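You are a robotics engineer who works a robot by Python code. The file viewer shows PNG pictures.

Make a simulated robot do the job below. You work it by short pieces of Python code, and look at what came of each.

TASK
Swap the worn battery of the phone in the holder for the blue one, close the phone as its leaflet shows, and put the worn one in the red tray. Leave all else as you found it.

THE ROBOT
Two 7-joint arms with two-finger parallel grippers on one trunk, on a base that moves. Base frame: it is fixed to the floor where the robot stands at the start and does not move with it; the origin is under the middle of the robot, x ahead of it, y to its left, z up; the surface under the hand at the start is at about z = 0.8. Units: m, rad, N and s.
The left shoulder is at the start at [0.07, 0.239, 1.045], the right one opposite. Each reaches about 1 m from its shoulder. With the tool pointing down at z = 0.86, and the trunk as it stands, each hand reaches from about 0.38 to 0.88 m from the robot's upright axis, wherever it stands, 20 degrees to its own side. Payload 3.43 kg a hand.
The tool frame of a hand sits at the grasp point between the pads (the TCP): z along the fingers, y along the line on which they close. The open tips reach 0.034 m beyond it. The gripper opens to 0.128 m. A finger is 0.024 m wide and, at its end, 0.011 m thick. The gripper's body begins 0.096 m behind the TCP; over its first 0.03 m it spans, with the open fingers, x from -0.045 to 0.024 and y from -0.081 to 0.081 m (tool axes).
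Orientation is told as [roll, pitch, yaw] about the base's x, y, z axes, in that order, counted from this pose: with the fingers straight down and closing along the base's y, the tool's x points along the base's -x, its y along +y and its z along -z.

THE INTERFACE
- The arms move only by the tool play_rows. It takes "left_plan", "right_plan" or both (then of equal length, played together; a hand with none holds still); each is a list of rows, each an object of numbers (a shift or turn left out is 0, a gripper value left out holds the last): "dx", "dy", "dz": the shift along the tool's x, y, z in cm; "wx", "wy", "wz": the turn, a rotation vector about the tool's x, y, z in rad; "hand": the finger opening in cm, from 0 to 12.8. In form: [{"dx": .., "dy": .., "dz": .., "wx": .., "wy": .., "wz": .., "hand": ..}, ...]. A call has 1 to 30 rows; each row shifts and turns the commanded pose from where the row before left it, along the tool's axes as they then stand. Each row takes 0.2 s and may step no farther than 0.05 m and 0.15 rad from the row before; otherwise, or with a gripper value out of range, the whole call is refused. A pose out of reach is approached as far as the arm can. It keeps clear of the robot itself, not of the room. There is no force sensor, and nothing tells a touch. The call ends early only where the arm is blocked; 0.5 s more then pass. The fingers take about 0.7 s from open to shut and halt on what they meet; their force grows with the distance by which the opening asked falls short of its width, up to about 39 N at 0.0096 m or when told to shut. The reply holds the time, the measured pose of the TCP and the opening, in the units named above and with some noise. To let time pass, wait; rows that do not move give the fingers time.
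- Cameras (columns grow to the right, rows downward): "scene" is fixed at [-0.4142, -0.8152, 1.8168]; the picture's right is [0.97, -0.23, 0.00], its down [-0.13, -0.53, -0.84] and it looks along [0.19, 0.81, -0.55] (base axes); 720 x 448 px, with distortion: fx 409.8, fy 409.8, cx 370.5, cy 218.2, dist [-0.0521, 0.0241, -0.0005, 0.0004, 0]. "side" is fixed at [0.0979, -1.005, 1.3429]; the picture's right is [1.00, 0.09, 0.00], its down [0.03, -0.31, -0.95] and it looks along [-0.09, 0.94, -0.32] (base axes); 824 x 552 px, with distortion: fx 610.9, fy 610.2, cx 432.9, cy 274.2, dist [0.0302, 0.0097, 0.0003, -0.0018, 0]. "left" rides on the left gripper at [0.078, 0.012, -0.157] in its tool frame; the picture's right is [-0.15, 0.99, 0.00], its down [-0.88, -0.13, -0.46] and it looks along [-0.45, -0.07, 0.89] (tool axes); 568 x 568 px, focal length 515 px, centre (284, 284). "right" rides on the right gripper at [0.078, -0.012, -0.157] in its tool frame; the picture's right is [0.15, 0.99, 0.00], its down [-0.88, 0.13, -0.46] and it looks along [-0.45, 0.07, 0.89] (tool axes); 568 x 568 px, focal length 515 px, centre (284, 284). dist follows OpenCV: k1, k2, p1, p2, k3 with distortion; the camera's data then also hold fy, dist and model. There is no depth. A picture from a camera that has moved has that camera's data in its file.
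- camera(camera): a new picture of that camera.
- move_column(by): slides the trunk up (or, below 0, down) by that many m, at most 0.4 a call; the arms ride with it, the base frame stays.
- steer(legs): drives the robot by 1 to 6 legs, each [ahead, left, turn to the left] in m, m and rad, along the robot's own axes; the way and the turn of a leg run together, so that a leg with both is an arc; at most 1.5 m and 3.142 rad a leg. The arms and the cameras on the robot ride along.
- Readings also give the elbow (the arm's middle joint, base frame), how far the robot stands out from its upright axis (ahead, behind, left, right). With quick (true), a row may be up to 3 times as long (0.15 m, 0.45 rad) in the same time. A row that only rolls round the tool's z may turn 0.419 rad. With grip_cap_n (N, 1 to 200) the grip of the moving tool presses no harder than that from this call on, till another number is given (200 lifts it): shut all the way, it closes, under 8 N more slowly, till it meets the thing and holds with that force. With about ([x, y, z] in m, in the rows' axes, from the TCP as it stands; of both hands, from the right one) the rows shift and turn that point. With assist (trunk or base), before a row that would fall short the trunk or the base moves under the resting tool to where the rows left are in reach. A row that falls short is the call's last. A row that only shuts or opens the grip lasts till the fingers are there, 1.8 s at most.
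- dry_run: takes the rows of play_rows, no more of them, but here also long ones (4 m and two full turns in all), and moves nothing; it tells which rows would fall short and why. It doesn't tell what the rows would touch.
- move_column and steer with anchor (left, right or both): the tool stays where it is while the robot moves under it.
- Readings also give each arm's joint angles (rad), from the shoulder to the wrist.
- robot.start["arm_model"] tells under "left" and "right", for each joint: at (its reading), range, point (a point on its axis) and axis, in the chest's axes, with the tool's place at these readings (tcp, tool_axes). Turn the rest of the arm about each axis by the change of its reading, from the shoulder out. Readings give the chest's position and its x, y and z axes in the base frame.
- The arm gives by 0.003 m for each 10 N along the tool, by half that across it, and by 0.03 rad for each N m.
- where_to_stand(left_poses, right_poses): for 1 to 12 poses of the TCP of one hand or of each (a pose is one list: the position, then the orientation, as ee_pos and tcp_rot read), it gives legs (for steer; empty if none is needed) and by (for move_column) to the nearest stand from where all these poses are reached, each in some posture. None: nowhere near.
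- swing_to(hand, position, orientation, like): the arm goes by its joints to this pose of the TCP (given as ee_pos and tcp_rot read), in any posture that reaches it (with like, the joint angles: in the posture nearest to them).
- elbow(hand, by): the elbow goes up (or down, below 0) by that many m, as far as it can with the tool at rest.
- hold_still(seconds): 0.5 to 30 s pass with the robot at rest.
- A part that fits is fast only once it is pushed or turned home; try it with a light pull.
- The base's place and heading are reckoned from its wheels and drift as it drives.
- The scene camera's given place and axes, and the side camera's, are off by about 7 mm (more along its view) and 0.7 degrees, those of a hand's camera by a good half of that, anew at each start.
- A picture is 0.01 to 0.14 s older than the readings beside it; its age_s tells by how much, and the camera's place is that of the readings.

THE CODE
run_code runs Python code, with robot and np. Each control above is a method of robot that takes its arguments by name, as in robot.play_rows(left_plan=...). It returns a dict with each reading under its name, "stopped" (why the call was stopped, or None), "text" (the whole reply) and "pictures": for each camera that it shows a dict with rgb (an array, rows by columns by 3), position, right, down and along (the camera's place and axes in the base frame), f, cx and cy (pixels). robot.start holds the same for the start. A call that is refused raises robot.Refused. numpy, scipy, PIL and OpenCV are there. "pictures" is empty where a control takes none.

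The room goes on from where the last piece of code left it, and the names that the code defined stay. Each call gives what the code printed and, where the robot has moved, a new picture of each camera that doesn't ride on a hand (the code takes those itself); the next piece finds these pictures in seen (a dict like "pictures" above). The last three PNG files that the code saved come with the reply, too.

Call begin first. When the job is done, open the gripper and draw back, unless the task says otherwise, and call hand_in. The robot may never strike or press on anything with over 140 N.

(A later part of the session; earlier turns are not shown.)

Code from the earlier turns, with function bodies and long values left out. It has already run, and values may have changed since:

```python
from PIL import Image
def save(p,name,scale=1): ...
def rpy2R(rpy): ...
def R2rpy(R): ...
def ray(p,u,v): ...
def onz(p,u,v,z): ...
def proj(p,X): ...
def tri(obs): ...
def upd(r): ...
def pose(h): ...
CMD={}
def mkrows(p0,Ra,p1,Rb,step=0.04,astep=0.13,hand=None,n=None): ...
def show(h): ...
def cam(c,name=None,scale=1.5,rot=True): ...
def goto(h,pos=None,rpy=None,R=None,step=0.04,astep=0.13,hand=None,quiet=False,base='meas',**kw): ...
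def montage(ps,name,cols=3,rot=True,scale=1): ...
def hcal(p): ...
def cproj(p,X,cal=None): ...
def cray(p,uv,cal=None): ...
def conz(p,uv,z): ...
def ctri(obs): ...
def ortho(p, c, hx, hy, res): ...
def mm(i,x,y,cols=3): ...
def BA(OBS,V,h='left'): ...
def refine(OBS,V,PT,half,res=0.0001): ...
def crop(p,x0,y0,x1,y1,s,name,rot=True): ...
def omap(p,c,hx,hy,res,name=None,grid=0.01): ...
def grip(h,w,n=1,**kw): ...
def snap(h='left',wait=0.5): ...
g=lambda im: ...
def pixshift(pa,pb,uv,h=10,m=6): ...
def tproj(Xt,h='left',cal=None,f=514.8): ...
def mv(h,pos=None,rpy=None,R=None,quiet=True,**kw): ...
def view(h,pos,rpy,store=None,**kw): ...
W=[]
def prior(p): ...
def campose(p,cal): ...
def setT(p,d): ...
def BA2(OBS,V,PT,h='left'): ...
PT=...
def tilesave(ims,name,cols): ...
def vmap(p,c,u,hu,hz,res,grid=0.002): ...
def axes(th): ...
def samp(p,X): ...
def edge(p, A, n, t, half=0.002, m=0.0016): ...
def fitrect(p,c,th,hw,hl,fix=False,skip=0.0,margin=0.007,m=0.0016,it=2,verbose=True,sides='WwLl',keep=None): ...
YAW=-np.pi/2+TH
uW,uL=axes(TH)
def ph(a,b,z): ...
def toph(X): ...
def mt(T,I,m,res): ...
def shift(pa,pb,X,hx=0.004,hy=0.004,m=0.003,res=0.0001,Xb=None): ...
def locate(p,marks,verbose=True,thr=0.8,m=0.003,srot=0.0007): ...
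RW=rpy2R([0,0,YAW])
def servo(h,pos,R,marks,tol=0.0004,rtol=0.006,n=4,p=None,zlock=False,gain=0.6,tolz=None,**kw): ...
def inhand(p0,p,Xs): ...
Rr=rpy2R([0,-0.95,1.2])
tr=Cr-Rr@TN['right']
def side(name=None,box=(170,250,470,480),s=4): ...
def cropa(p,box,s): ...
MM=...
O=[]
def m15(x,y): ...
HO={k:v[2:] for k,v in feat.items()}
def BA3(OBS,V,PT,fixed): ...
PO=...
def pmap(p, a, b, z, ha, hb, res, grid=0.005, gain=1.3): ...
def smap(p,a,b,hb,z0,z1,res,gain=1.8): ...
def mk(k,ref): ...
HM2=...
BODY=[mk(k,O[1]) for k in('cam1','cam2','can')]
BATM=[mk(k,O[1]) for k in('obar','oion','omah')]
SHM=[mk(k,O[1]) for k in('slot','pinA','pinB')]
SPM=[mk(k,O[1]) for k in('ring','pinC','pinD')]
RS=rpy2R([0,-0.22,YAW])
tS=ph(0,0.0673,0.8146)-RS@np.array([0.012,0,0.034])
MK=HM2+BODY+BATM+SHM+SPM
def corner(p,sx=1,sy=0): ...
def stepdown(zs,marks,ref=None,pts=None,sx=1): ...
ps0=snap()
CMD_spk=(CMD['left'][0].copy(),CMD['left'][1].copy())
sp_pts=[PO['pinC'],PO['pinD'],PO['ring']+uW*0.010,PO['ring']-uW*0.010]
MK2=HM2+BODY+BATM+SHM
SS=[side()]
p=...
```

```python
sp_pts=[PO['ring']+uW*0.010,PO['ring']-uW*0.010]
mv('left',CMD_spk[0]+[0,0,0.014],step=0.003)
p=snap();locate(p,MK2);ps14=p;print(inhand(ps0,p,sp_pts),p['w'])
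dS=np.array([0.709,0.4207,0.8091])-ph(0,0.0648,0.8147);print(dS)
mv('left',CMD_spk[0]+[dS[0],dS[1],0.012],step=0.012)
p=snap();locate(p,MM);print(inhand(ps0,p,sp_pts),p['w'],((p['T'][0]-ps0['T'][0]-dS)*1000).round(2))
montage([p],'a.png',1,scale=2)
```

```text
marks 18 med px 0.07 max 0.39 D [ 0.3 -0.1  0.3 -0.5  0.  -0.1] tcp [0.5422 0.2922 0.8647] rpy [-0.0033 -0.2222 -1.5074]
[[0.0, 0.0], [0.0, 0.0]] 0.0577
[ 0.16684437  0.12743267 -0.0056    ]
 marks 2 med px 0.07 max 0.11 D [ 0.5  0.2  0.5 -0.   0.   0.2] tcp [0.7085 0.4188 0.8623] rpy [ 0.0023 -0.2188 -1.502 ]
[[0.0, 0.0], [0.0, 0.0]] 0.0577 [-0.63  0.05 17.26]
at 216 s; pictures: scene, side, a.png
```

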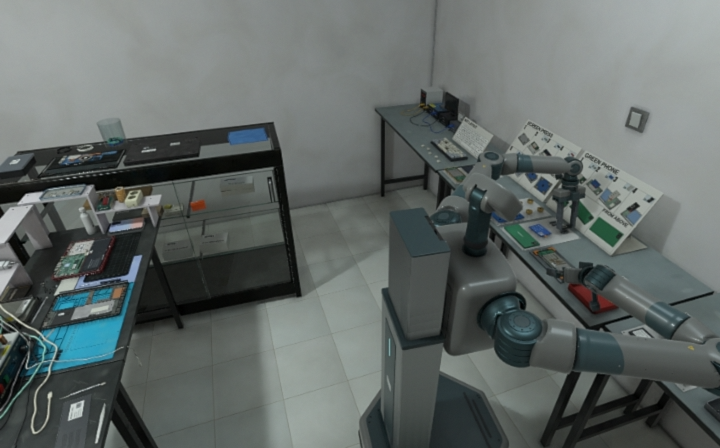

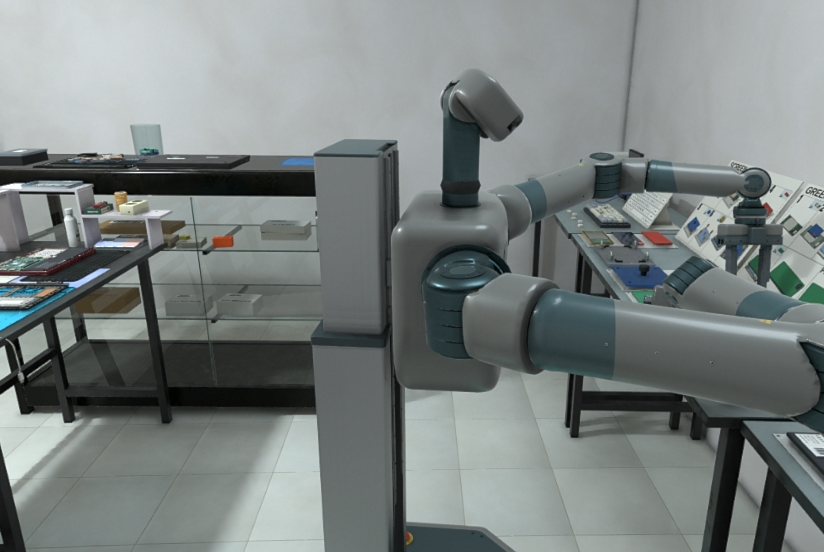

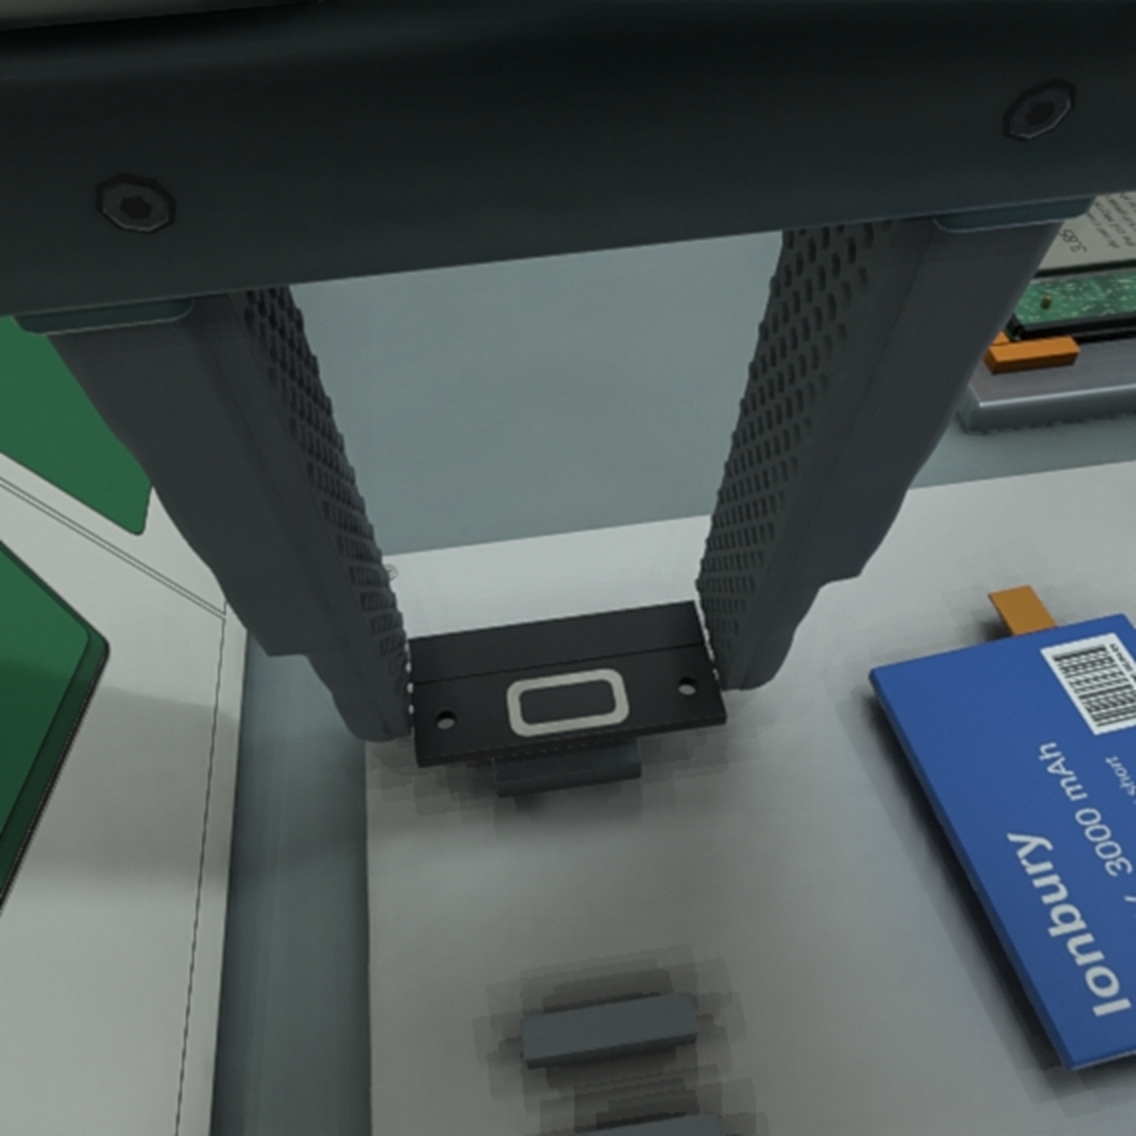

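```python
MM2=MM+[('bc',W[2],np.array([0.644,0.4095,0.8133]),0.004,0.004),('bc2',W[2],np.array([0.632,0.4875,0.8133]),0.004,0.004),('ionb',W[2],PT['ion'],0.005,0.015),('mah',W[2],np.array([0.614,0.437,0.8133]),0.005,0.008),('mc',W[2],PT['sM3'],0.006,0.006),
 ('rl1',W[2],np.array([0.691,0.474,0.8089]),0.003,0.005),('rl2',W[2],np.array([0.721,0.4755,0.8089]),0.003,0.005)]
def lower(dzs,marks,tgt,ref,pts,lagmax=0.0012,pixmax=0.8):
    lag0=None
    for dz in dzs:
        mv('left',CMD['left'][0]+[0,0,-dz],step=0.0015 if dz>0.002 else 0.001)
        p=snap();locate(p,marks,verbose=False);lag=p['T'][0][2]-CMD['left'][0][2];ih=inhand(ref,p,pts)
        if lag0 is None: lag0=lag
        print('to target mm',((p['T'][0]-tgt)*1000).round(2),'lag %.2f'%((lag-lag0)*1000),p['w'],ih)
        if lag-lag0>lagmax or abs(np.array(ih)).max()>pixmax: break
    return p
tg=ps0['T'][0]+dS
mv('left',CMD['left'][0]+[0.0005,0,-0.009],step=0.003)
p=lower([0.004,0.002,0.0012,0.001,0.0008,0.0008,0.0008],MM2,tg,ps0,sp_pts)
```

```text
to target mm [-0.69 -0.89  4.71] lag 0.00 0.0577 [[0.0, 0.0], [0.0, 0.0]]
to target mm [-0.29 -0.75  1.95] lag -0.76 0.0577 [[0.0, 0.0], [0.0, 0.0]]
to target mm [-0.54 -0.38  1.06] lag -0.45 0.0577 [[0.0, 0.0], [0.0, 0.0]]
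to target mm [-0.73 -0.92  0.24] lag -0.27 0.0577 [[0.0, 0.0], [0.0, 0.0]]
to target mm [-0.8  -0.98  0.16] lag 0.46 0.0577 [[0.0, 0.0], [0.0, 0.0]]
to target mm [-0.8 -1.   0.1] lag 1.20 0.0577 [[0.0, 0.0], [0.0, 0.0]]
to target mm [-0.82 -1.    0.09] lag 1.99 0.0577 [[0.0, 0.0], [0.0, 0.0]]
at 225 s; pictures: scene, side
```

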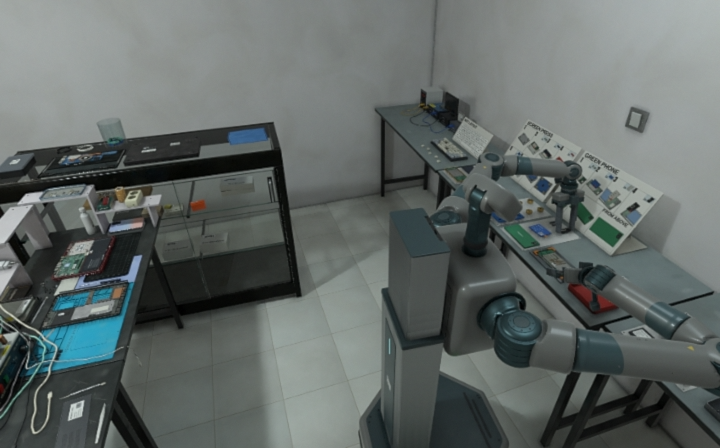

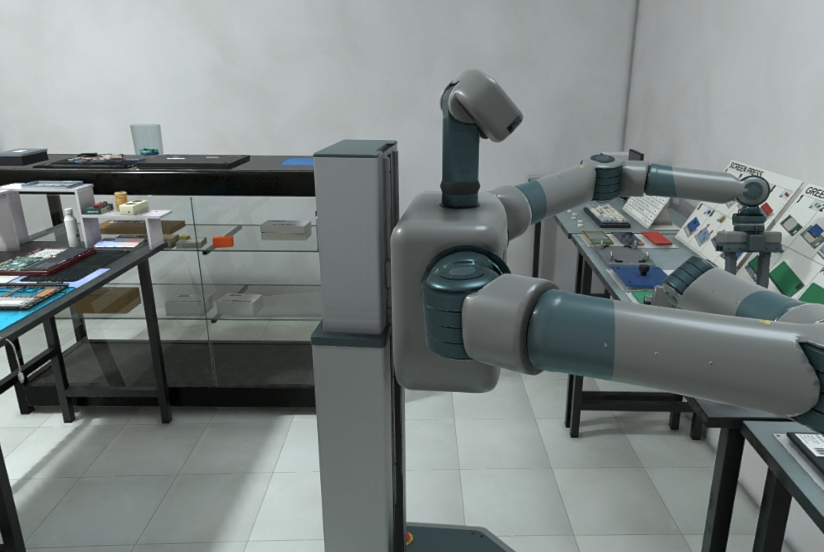

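```python
mv('left',CMD['left'][0]+[0,0,0.0018],step=0.001)
psr=snap();locate(psr,MM2);CMD_spkrest=(CMD['left'][0].copy(),CMD['left'][1].copy())
grip('left',6.6)
psr2=snap();locate(psr2,MM2);print(inhand(ps0,psr2,sp_pts),psr2['w'])
mv('left',CMD['left'][0]+[0,0,0.012],step=0.004)
psr3=snap();locate(psr3,MM2)
mv('left',CMD['left'][0]+[0,0,0.025])
tH=ph(0,-0.0435,0.8150+0.034)
mv('left',tH+[0,0,0.03],R=RW,hand=6.3)
mv('left',tH+[0.0005,-0.001,0.006],step=0.008)
MK=HM2+BODY+BATM+SHM
p=servo('left',tH+[0,0,0.007],RW,MK,n=3,tolz=0.001);locate(p,MK)
montage([psr3,p],'a.png',2,scale=1.5)
```

```text
marks 3 med px 0.18 max 0.79 D [-0.  -0.9  0.5 -0.1  0.  -2. ] tcp [0.7083 0.4177 0.8453] rpy [ 0.0036 -0.2184 -1.5033]
 marks 5 med px 0.18 max 0.89 D [-0.8 -0.2  0.   0.1  0.2  1.7] tcp [0.7087 0.4178 0.8439] rpy [ 0.0027 -0.2197 -1.5003]
[[-0.5, 1.12], [-0.75, 1.25]] 0.0668
 marks 8 med px 0.23 max 2.98 D [-1.1  0.   0.   0.2 -0.3  1.3] tcp [0.7084 0.418  0.8559] rpy [ 0.0024 -0.2196 -1.4999]
  err mm [-0.83  1.74 -0.91] mrad [ 0.4 -0.6  1.3] D [-0.2 -0.6  1.  -0.2  0.1  0.3]
  err mm [-0.79  1.18 -0.83] mrad [ 1.9 -0.8  0.9] D [-0.4  0.5  0.8 -0.2  0.1  1.3]
  err mm [ 0.23  0.12 -0.12] mrad [ 1.4 -1.3  1.5] D [-0.1  0.2  0.4 -0.2  0.1 -0.2]
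 marks 11 med px 0.16 max 0.67 D [-0.1  0.1  0.2 -0.2  0.1  0. ] tcp [0.5489 0.1849 0.8559] rpy [-1.4000e-03 -1.3000e-03 -1.5081e+00]
at 236 s; pictures: scene, side, a.png
```

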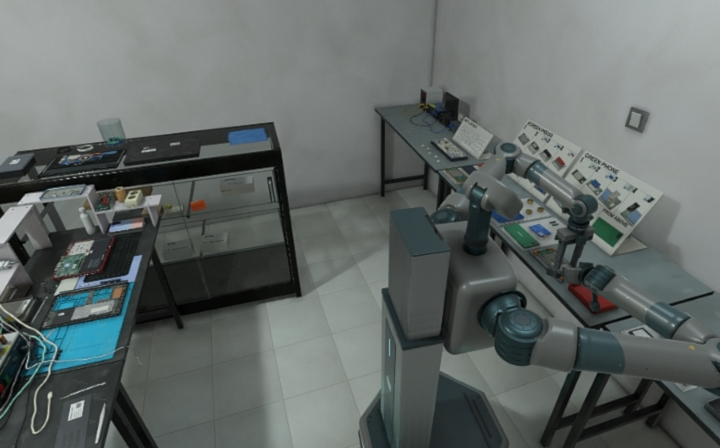

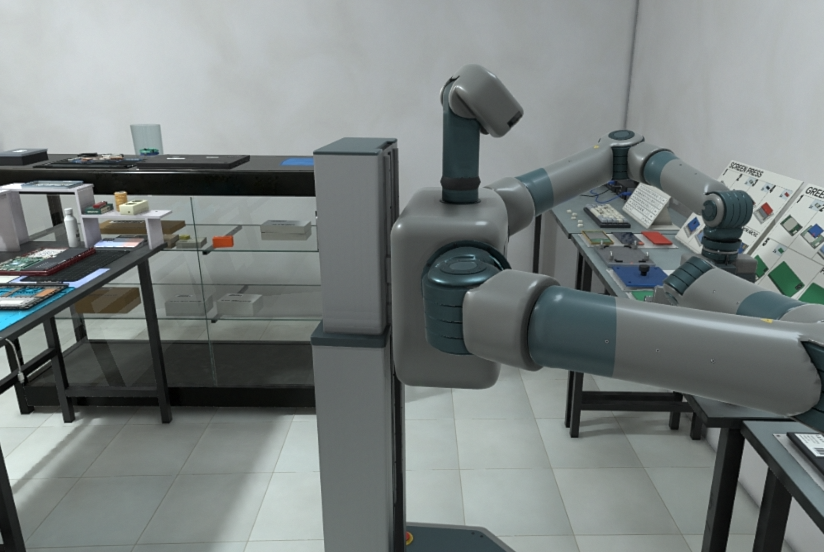

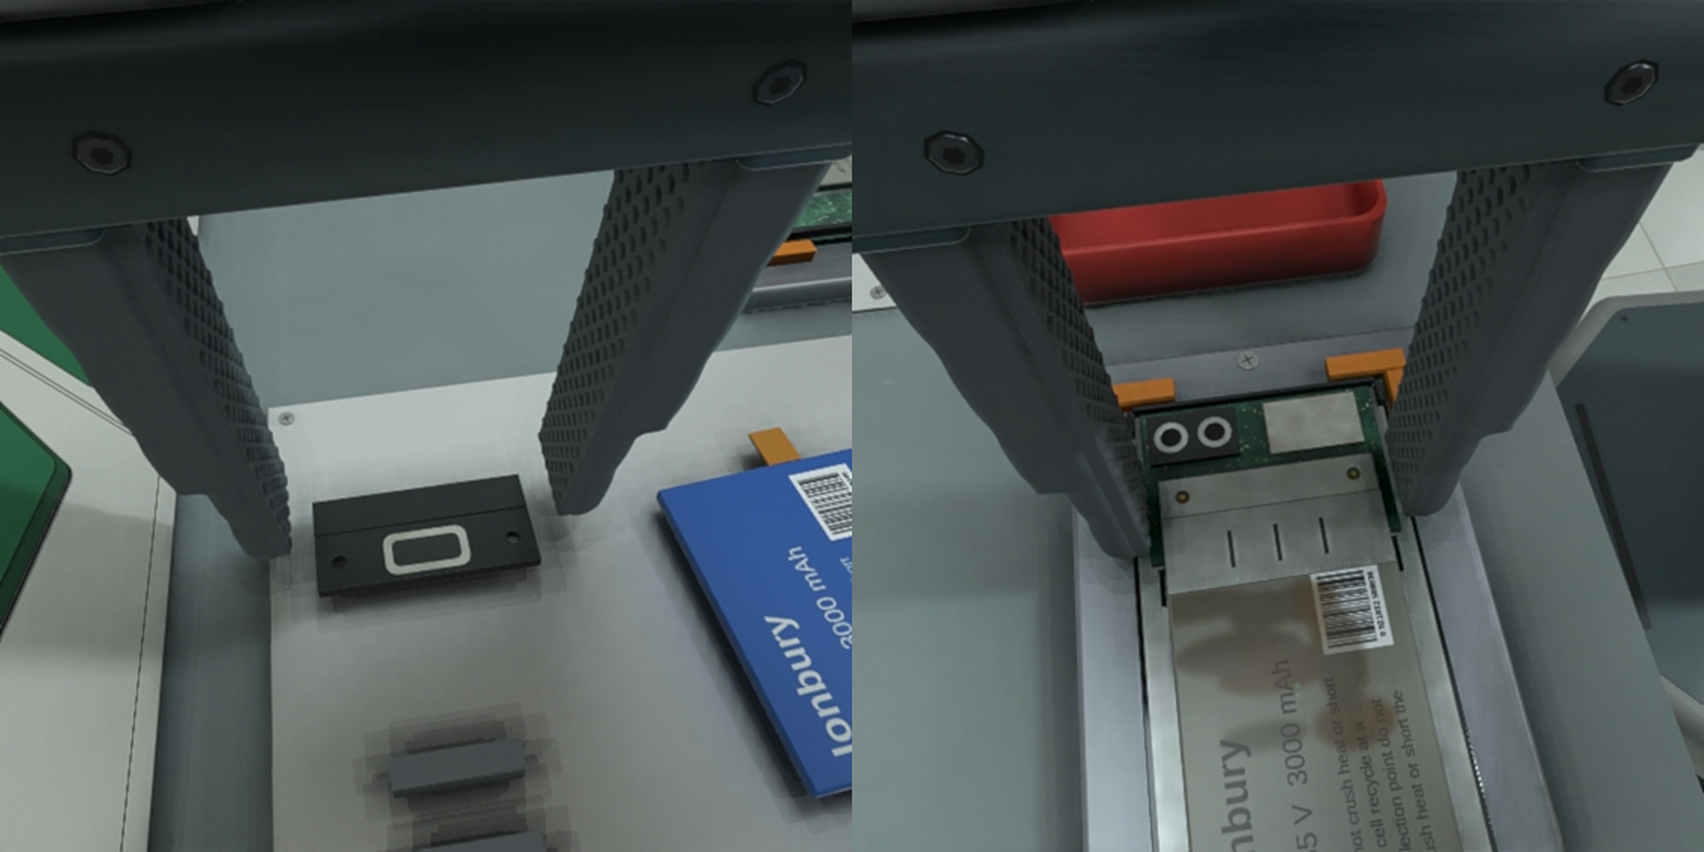

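```python
p=stepdown([0.003],MK,sx=0)
p=servo('left',tH+[0,0,0.004],RW,MK,n=2,tolz=0.001,p=p,tol=0.0005)
def touch(marks,sx=0,first=0.0015,nmax=6,lagmax=0.0009,dz=0.0008):
    p=snap(wait=0);locate(p,marks,verbose=False);lag0=p['T'][0][2]-CMD['left'][0][2];zs=[p['T'][0][2]]
    for i in range(nmax):
        p=stepdown([first if i==0 else dz],marks,sx=sx);zs.append(p['T'][0][2])
        if len(zs)>2 and zs[-3]-zs[-1]<0.0003: break
    return p
p=touch(MK)
```

```text
cmd-true mm [ 0.12  0.47 -1.08] corner [-5.9000e-01 -4.3190e+01  8.1804e+02] rpy [-0.0006 -0.0003 -0.002 ] 0.0637 
  err mm [ 0.59 -0.29  0.96] mrad [ 0.4 -0.6  2. ] D [ 0.2  0.1 -0.4 -0.1  0.1  1.2]
  err mm [ 0.54 -0.27  0.91] mrad [ 0.4 -0.5  2. ] D [ 0.3  0.1 -0.4 -0.1 -0.   1.3]
  err mm [-0.32  0.54 -0.11] mrad [ 1.6 -1.   0.9] D [-0.  -0.  -0.6 -0.1  0.   2. ]
cmd-true mm [-0.04  0.47 -1.62] corner [ 2.100e-01 -4.356e+01  8.182e+02] rpy [-0.0011  0.0001 -0.0019] 0.0637 
cmd-true mm [ 0.   -0.15 -1.39] corner [ 1.9000e-01 -4.2980e+01  8.1717e+02] rpy [-0.0014 -0.0011 -0.0009] 0.0637 
cmd-true mm [-0.7   0.67 -1.14] corner [  0.84 -43.79 816.11] rpy [-0.0016  0.0006 -0.0019] 0.0637 
cmd-true mm [-0.69  0.58 -2.09] corner [  0.84 -43.7  816.27] rpy [-0.0015  0.0005 -0.0018] 0.0637 
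cmd-true mm [-0.5   0.8  -2.21] corner [ 6.7000e-01 -4.3960e+01  8.1559e+02] rpy [-0.0006 -0.001  -0.0015] 0.0637 
cmd-true mm [-0.48  0.84 -2.95] corner [ 6.4000e-01 -4.4000e+01  8.1553e+02] rpy [-0.0006 -0.0012 -0.0017] 0.0637
at 245 s; pictures: scene, side
```

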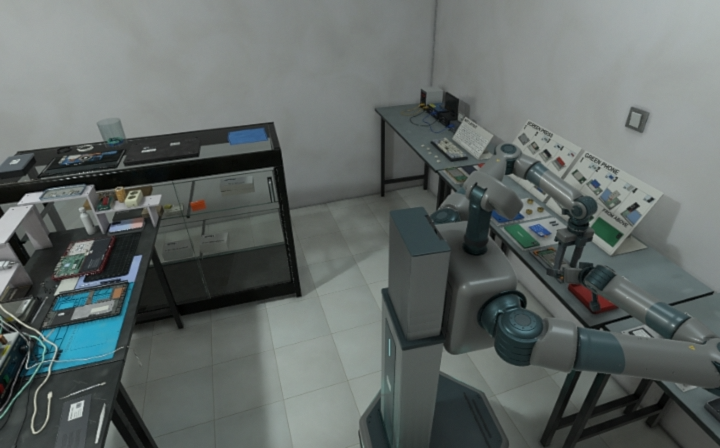

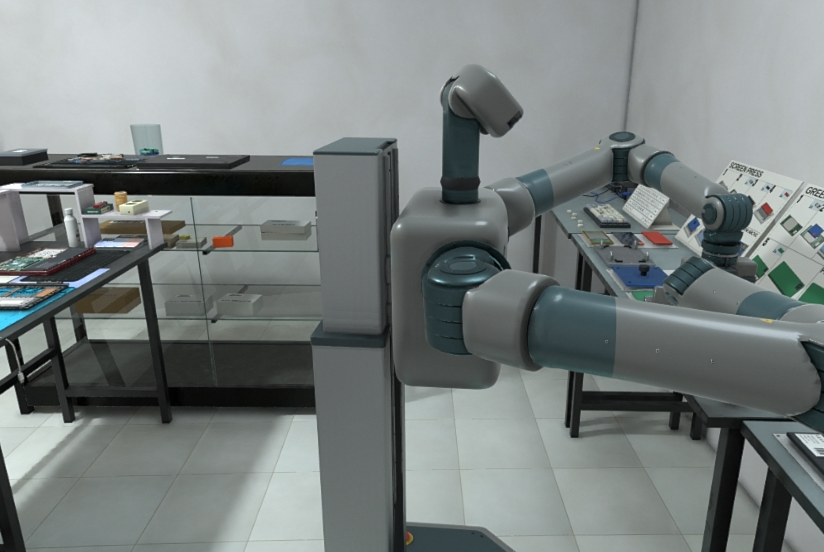

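```python
mv('left',CMD['left'][0]+[0,0,0.0009]-uW*0.0004,step=0.001)
grip('left',0,grip_cap_n=25)
ph0=snap();locate(ph0,MK);print(corner(ph0,0),ph0['w'],((CMD['left'][0]-ph0['T'][0])*1000).round(2))
CMD_sh=(CMD['left'][0].copy(),CMD['left'][1].copy())
sh_pts=[ph(0.012,-0.028,0.8177),ph(-0.012,-0.036,0.8177)]
MK3=HM2+BODY+BATM
SS=[side()]
for dz in (0.002,0.0015,0.0015):
    p=stepdown([-dz],MK3,ph0,sh_pts,sx=0);SS.append(side())
montage([ph0,p],'a.png',2,scale=1.5);tilesave([cropa(s,(220,350,430,440),4) for s in SS],'b.png',2)
```

```text
marks 10 med px 0.06 max 0.52 D [ 0.6  0.7 -0.2 -0.2 -0.1 -0.2] tcp [0.549  0.1852 0.8495] rpy [ 1.000e-04  5.000e-04 -1.508e+00]
[-6.000e-02 -4.347e+01  8.155e+02] 0.0576 [-0.12  0.38 -2.02]
cmd-true mm [ 0.3   0.9  -1.07] corner [-5.1000e-01 -4.3980e+01  8.1655e+02] rpy [ 0.0005 -0.0002 -0.0014] 0.0576 [[0.0, 0.0], [0.0, 0.0]]
cmd-true mm [ 0.24 -0.03 -1.51] corner [-4.2000e-01 -4.3090e+01  8.1849e+02] rpy [-0.0007 -0.0011 -0.0009] 0.0576 [[0.0, 0.0], [0.0, 0.0]]
cmd-true mm [-0.53  0.65 -1.18] corner [ 2.7000e-01 -4.3810e+01  8.1966e+02] rpy [-0.0015 -0.001  -0.0009] 0.0576 [[0.0, 0.0], [0.0, 0.0]]
at 250 s; pictures: scene, side, a.png, b.png
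```

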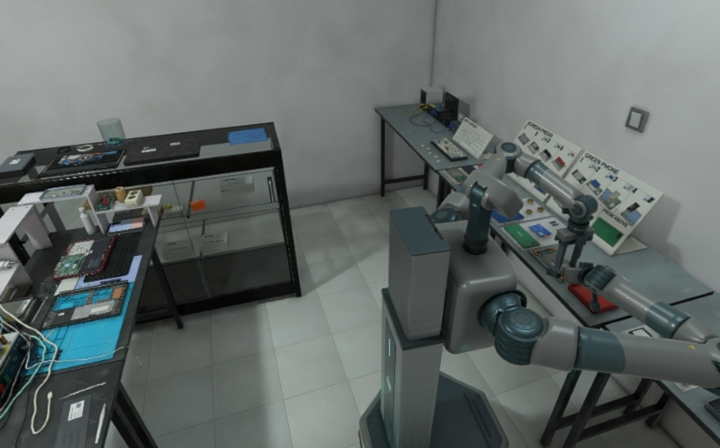

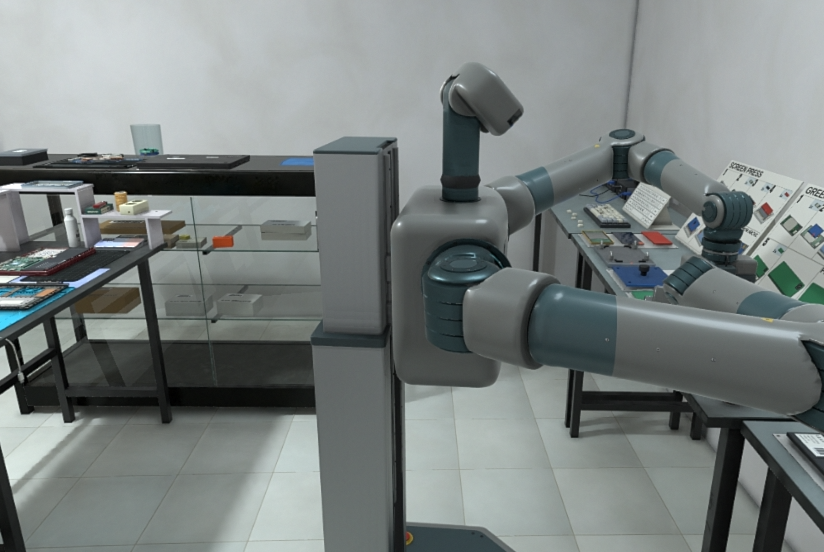

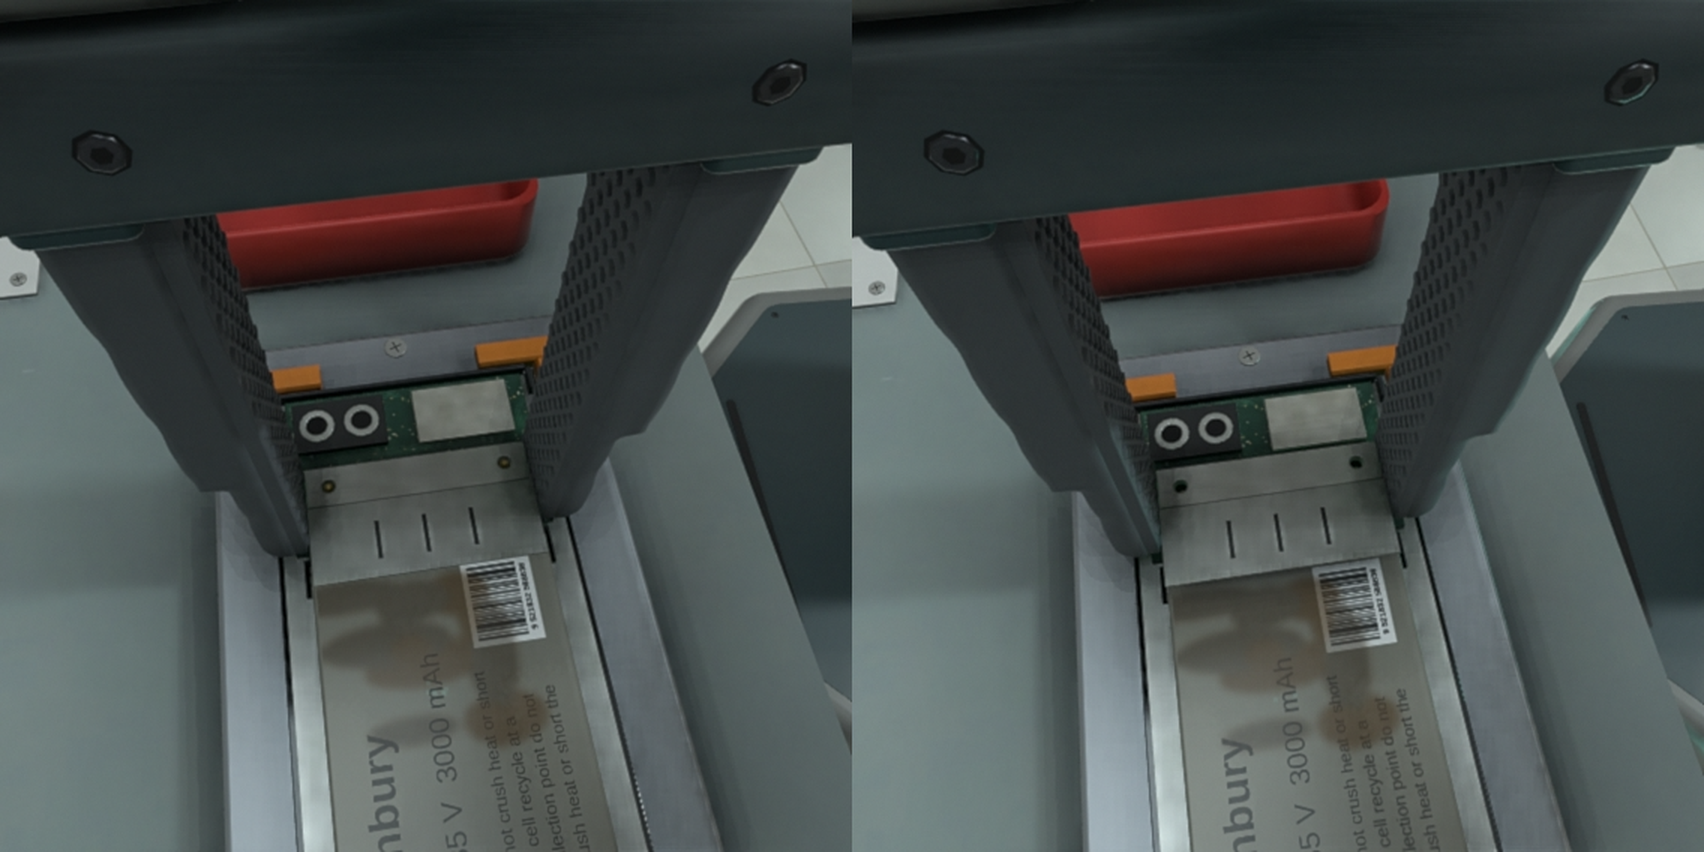

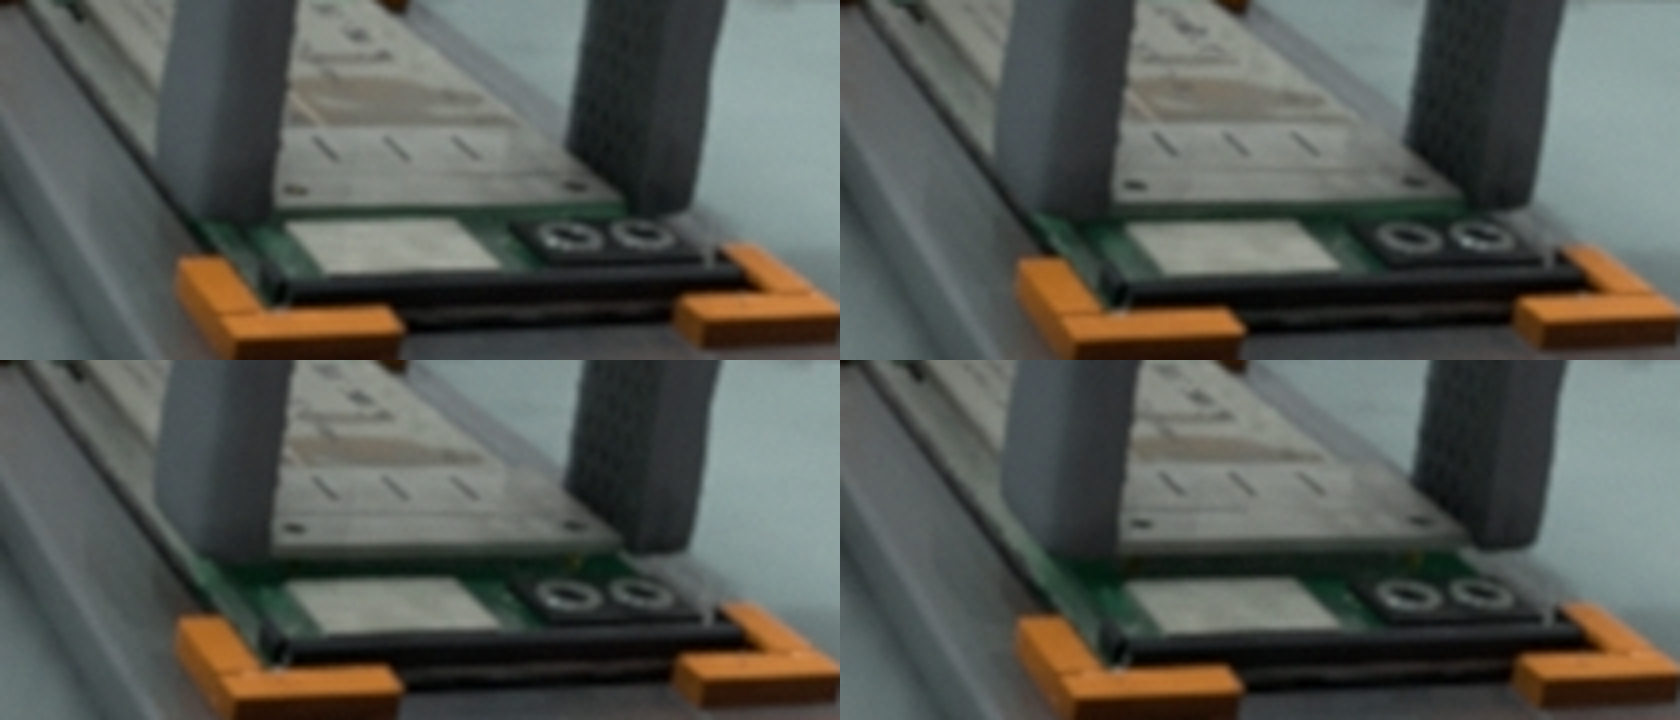

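```python
mv('left',CMD_sh[0]+[0,0,0.014],step=0.003)
p=snap();locate(p,MK3);ph14=p;print(inhand(ph0,p,sh_pts),p['w'])
dH=np.array([0.706,0.4745,0.8089])-ph(0,-0.0478,0.8156);print(dH)
mv('left',CMD_sh[0]+[dH[0],dH[1],0.013],step=0.014)
MM3=MM+[('bc',W[2],np.array([0.644,0.4095,0.8133]),0.004,0.004),('bc2',W[2],np.array([0.632,0.4875,0.8133]),0.004,0.004),('ionb',W[2],PT['ion'],0.005,0.015),('mah',W[2],np.array([0.614,0.437,0.8133]),0.005,0.008),('mc',W[2],PT['sM3'],0.006,0.006),('sM4',W[3],PT['sM4'],0.0035,0.0035)]
p=snap();locate(p,MM3);tg=ph0['T'][0]+dH;e=p['T'][0]-tg;print(inhand(ph0,p,sh_pts),p['w'],(e*1000).round(2))
pq=p
if abs(e[:2]).max()<0.004 and p['w']>0.056:
    mv('left',CMD['left'][0]-[e[0],e[1],e[2]-0.009],step=0.003)
    p=lower([0.004,0.0025,0.0012,0.001,0.0008,0.0008,0.0008,0.0008],MM3,tg,ph0,sh_pts)
montage([pq,p],'a.png',2,scale=1.5)
```

```text
marks 6 med px 0.06 max 0.34 D [ 0.2  0.5  0.5 -0.1  0.   0.1] tcp [0.5491 0.1855 0.8631] rpy [-9.0000e-04 -4.0000e-04 -1.5078e+00]
[[0.0, 0.0], [0.0, 0.0]] 0.0576
[ 0.15664289  0.29360214 -0.0067    ]
 marks 10 med px 0.06 max 0.11 D [ 0.3  0.1  0.7 -0.1 -0.1 -1.1] tcp [0.7043 0.4794 0.863 ] rpy [-0.002   0.0062 -1.5011]
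[[0.0, 0.0], [0.0, -0.12]] 0.0576 [-1.34  0.62 20.2 ]
to target mm [0.5  0.54 5.54] lag 0.00 0.0576 [[0.0, 0.0], [0.0, -0.12]]
to target mm [1.03 0.78 3.43] lag 0.39 0.0576 [[0.0, 0.0], [0.0, -0.12]]
to target mm [ 0.58 -0.06  1.73] lag -0.11 0.0576 [[0.0, 0.0], [0.0, 0.0]]
to target mm [0.4  0.16 1.04] lag 0.20 0.0576 [[0.0, 0.0], [0.0, -0.12]]
to target mm [ 1.24 -0.11  0.24] lag 0.20 0.0576 [[0.0, 0.0], [0.0, -0.12]]
to target mm [1.29 0.08 0.44] lag 1.20 0.0576 [[0.0, 0.0], [0.0, -0.12]]
at 265 s; pictures: scene, side, a.png
```

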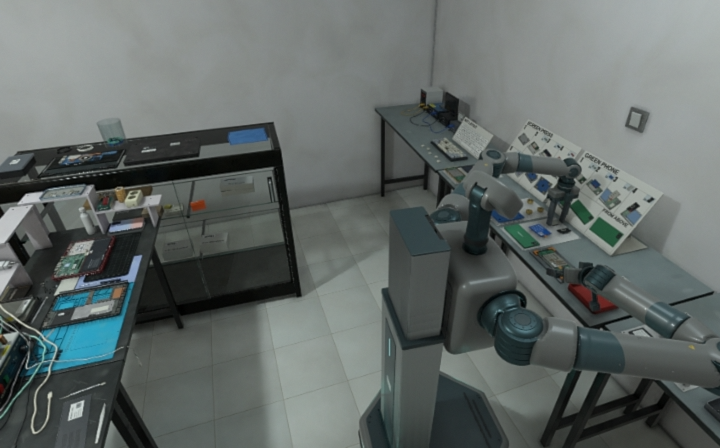

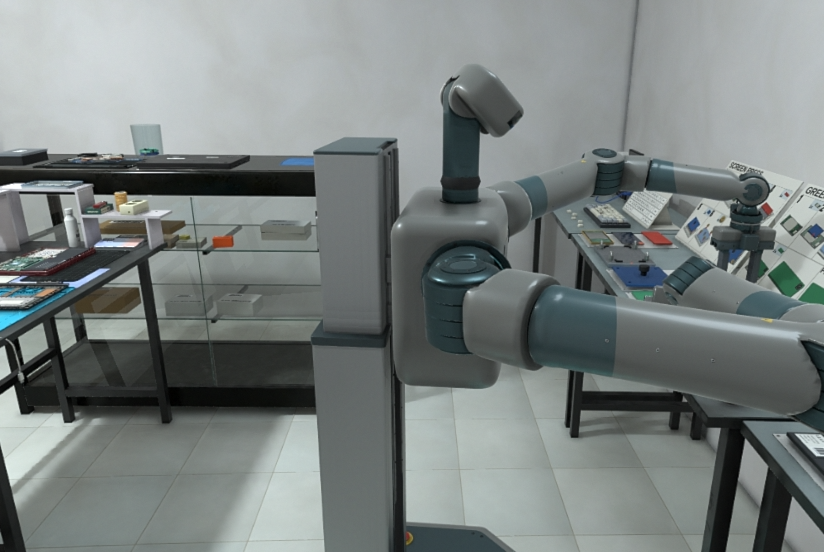

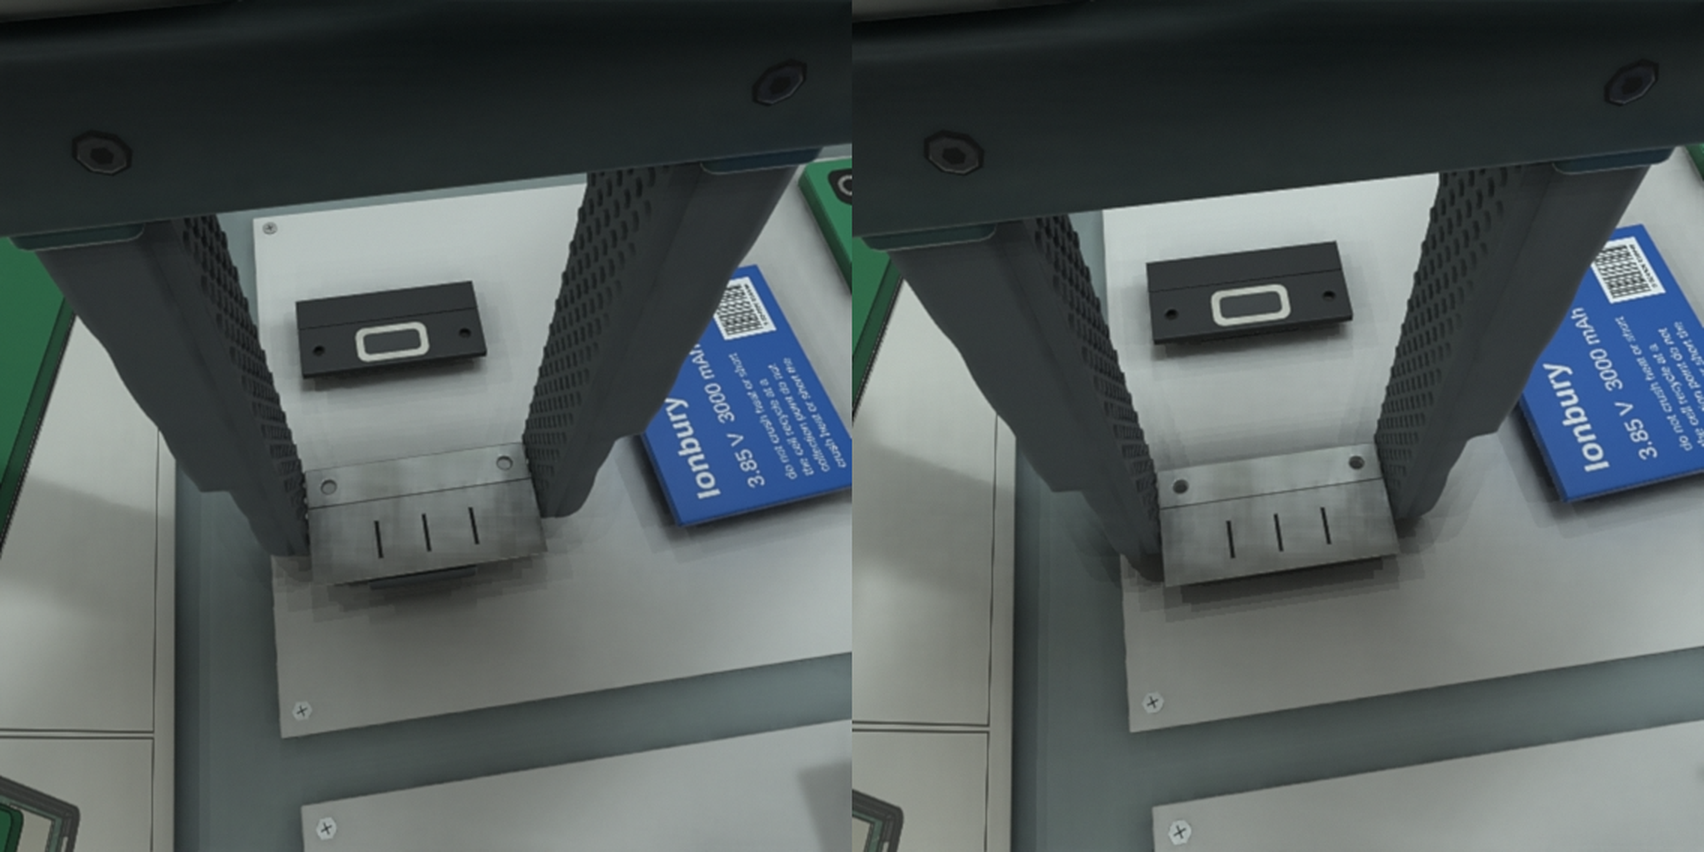

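```python
mv('left',CMD['left'][0]+[0,0,0.0005],step=0.001)
phr=snap();locate(phr,MM3);CMD_shrest=(CMD['left'][0].copy(),CMD['left'][1].copy())
grip('left',6.6)
phr2=snap();locate(phr2,MM3);print(inhand(ph0,phr2,sh_pts),phr2['w'])
mv('left',CMD['left'][0]+[0,0,0.012],step=0.004)
phr3=snap();locate(phr3,MM3)
mv('left',CMD['left'][0]+[0,0,0.025])
Q=[]
view('left',ph(0,0.03,0.868),[0,0,YAW],Q,hand=11);locate(Q[0],HM2+BODY+BATM)
view('left',ph(0,-0.02,0.862),[0,0,YAW],Q);locate(Q[1],HM2+BODY+BATM)
montage([phr3,Q[0]],'a.png',2,scale=1.5)
Image.fromarray(pmap(Q[0],0,0,0.8169,0.048,0.088,0.0001)).save('b.png')
```

```text
marks 7 med px 0.06 max 0.18 D [ 0.7  0.3 -0.7  0.  -0.  -0.4] tcp [0.7069 0.4789 0.8432] rpy [-1.3000e-03  5.5000e-03 -1.5007e+00]
 marks 5 med px 0.06 max 0.16 D [ 0.1  0.2  0.8 -0.   0.  -0.5] tcp [0.7068 0.4793 0.8427] rpy [-0.0017  0.0036 -1.4996]
[[0.62, 1.0], [0.5, 0.88]] 0.0657
 marks 5 med px 0.07 max 0.24 D [ 0.6 -0.2  0.2 -0.   0.  -0.2] tcp [0.7073 0.4784 0.8542] rpy [-1.5000e-03  4.3000e-03 -1.5012e+00]
[0.5444 0.2585 0.868 ] [-0.1 -0.6  4.7  4.8  3.3 -0.2]
 marks 20 med px 0.01 max 0.29 D [ 0.2 -0.1  0.5 -0.5  0.1  1.5] tcp [0.5442 0.2575 0.8724] rpy [-0.003   0.0035 -1.5073]
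[0.5476 0.2086 0.862 ] [ 1.3 -0.3  2.   3.7  4.2 -0.2]
 marks 13 med px 0.08 max 0.80 D [ 0.1 -0.3  0.2 -0.5 -0.1 -0. ] tcp [0.5476 0.2076 0.8639] rpy [-0.0037  0.0026 -1.5074]
at 273 s; pictures: scene, side, a.png, b.png
```

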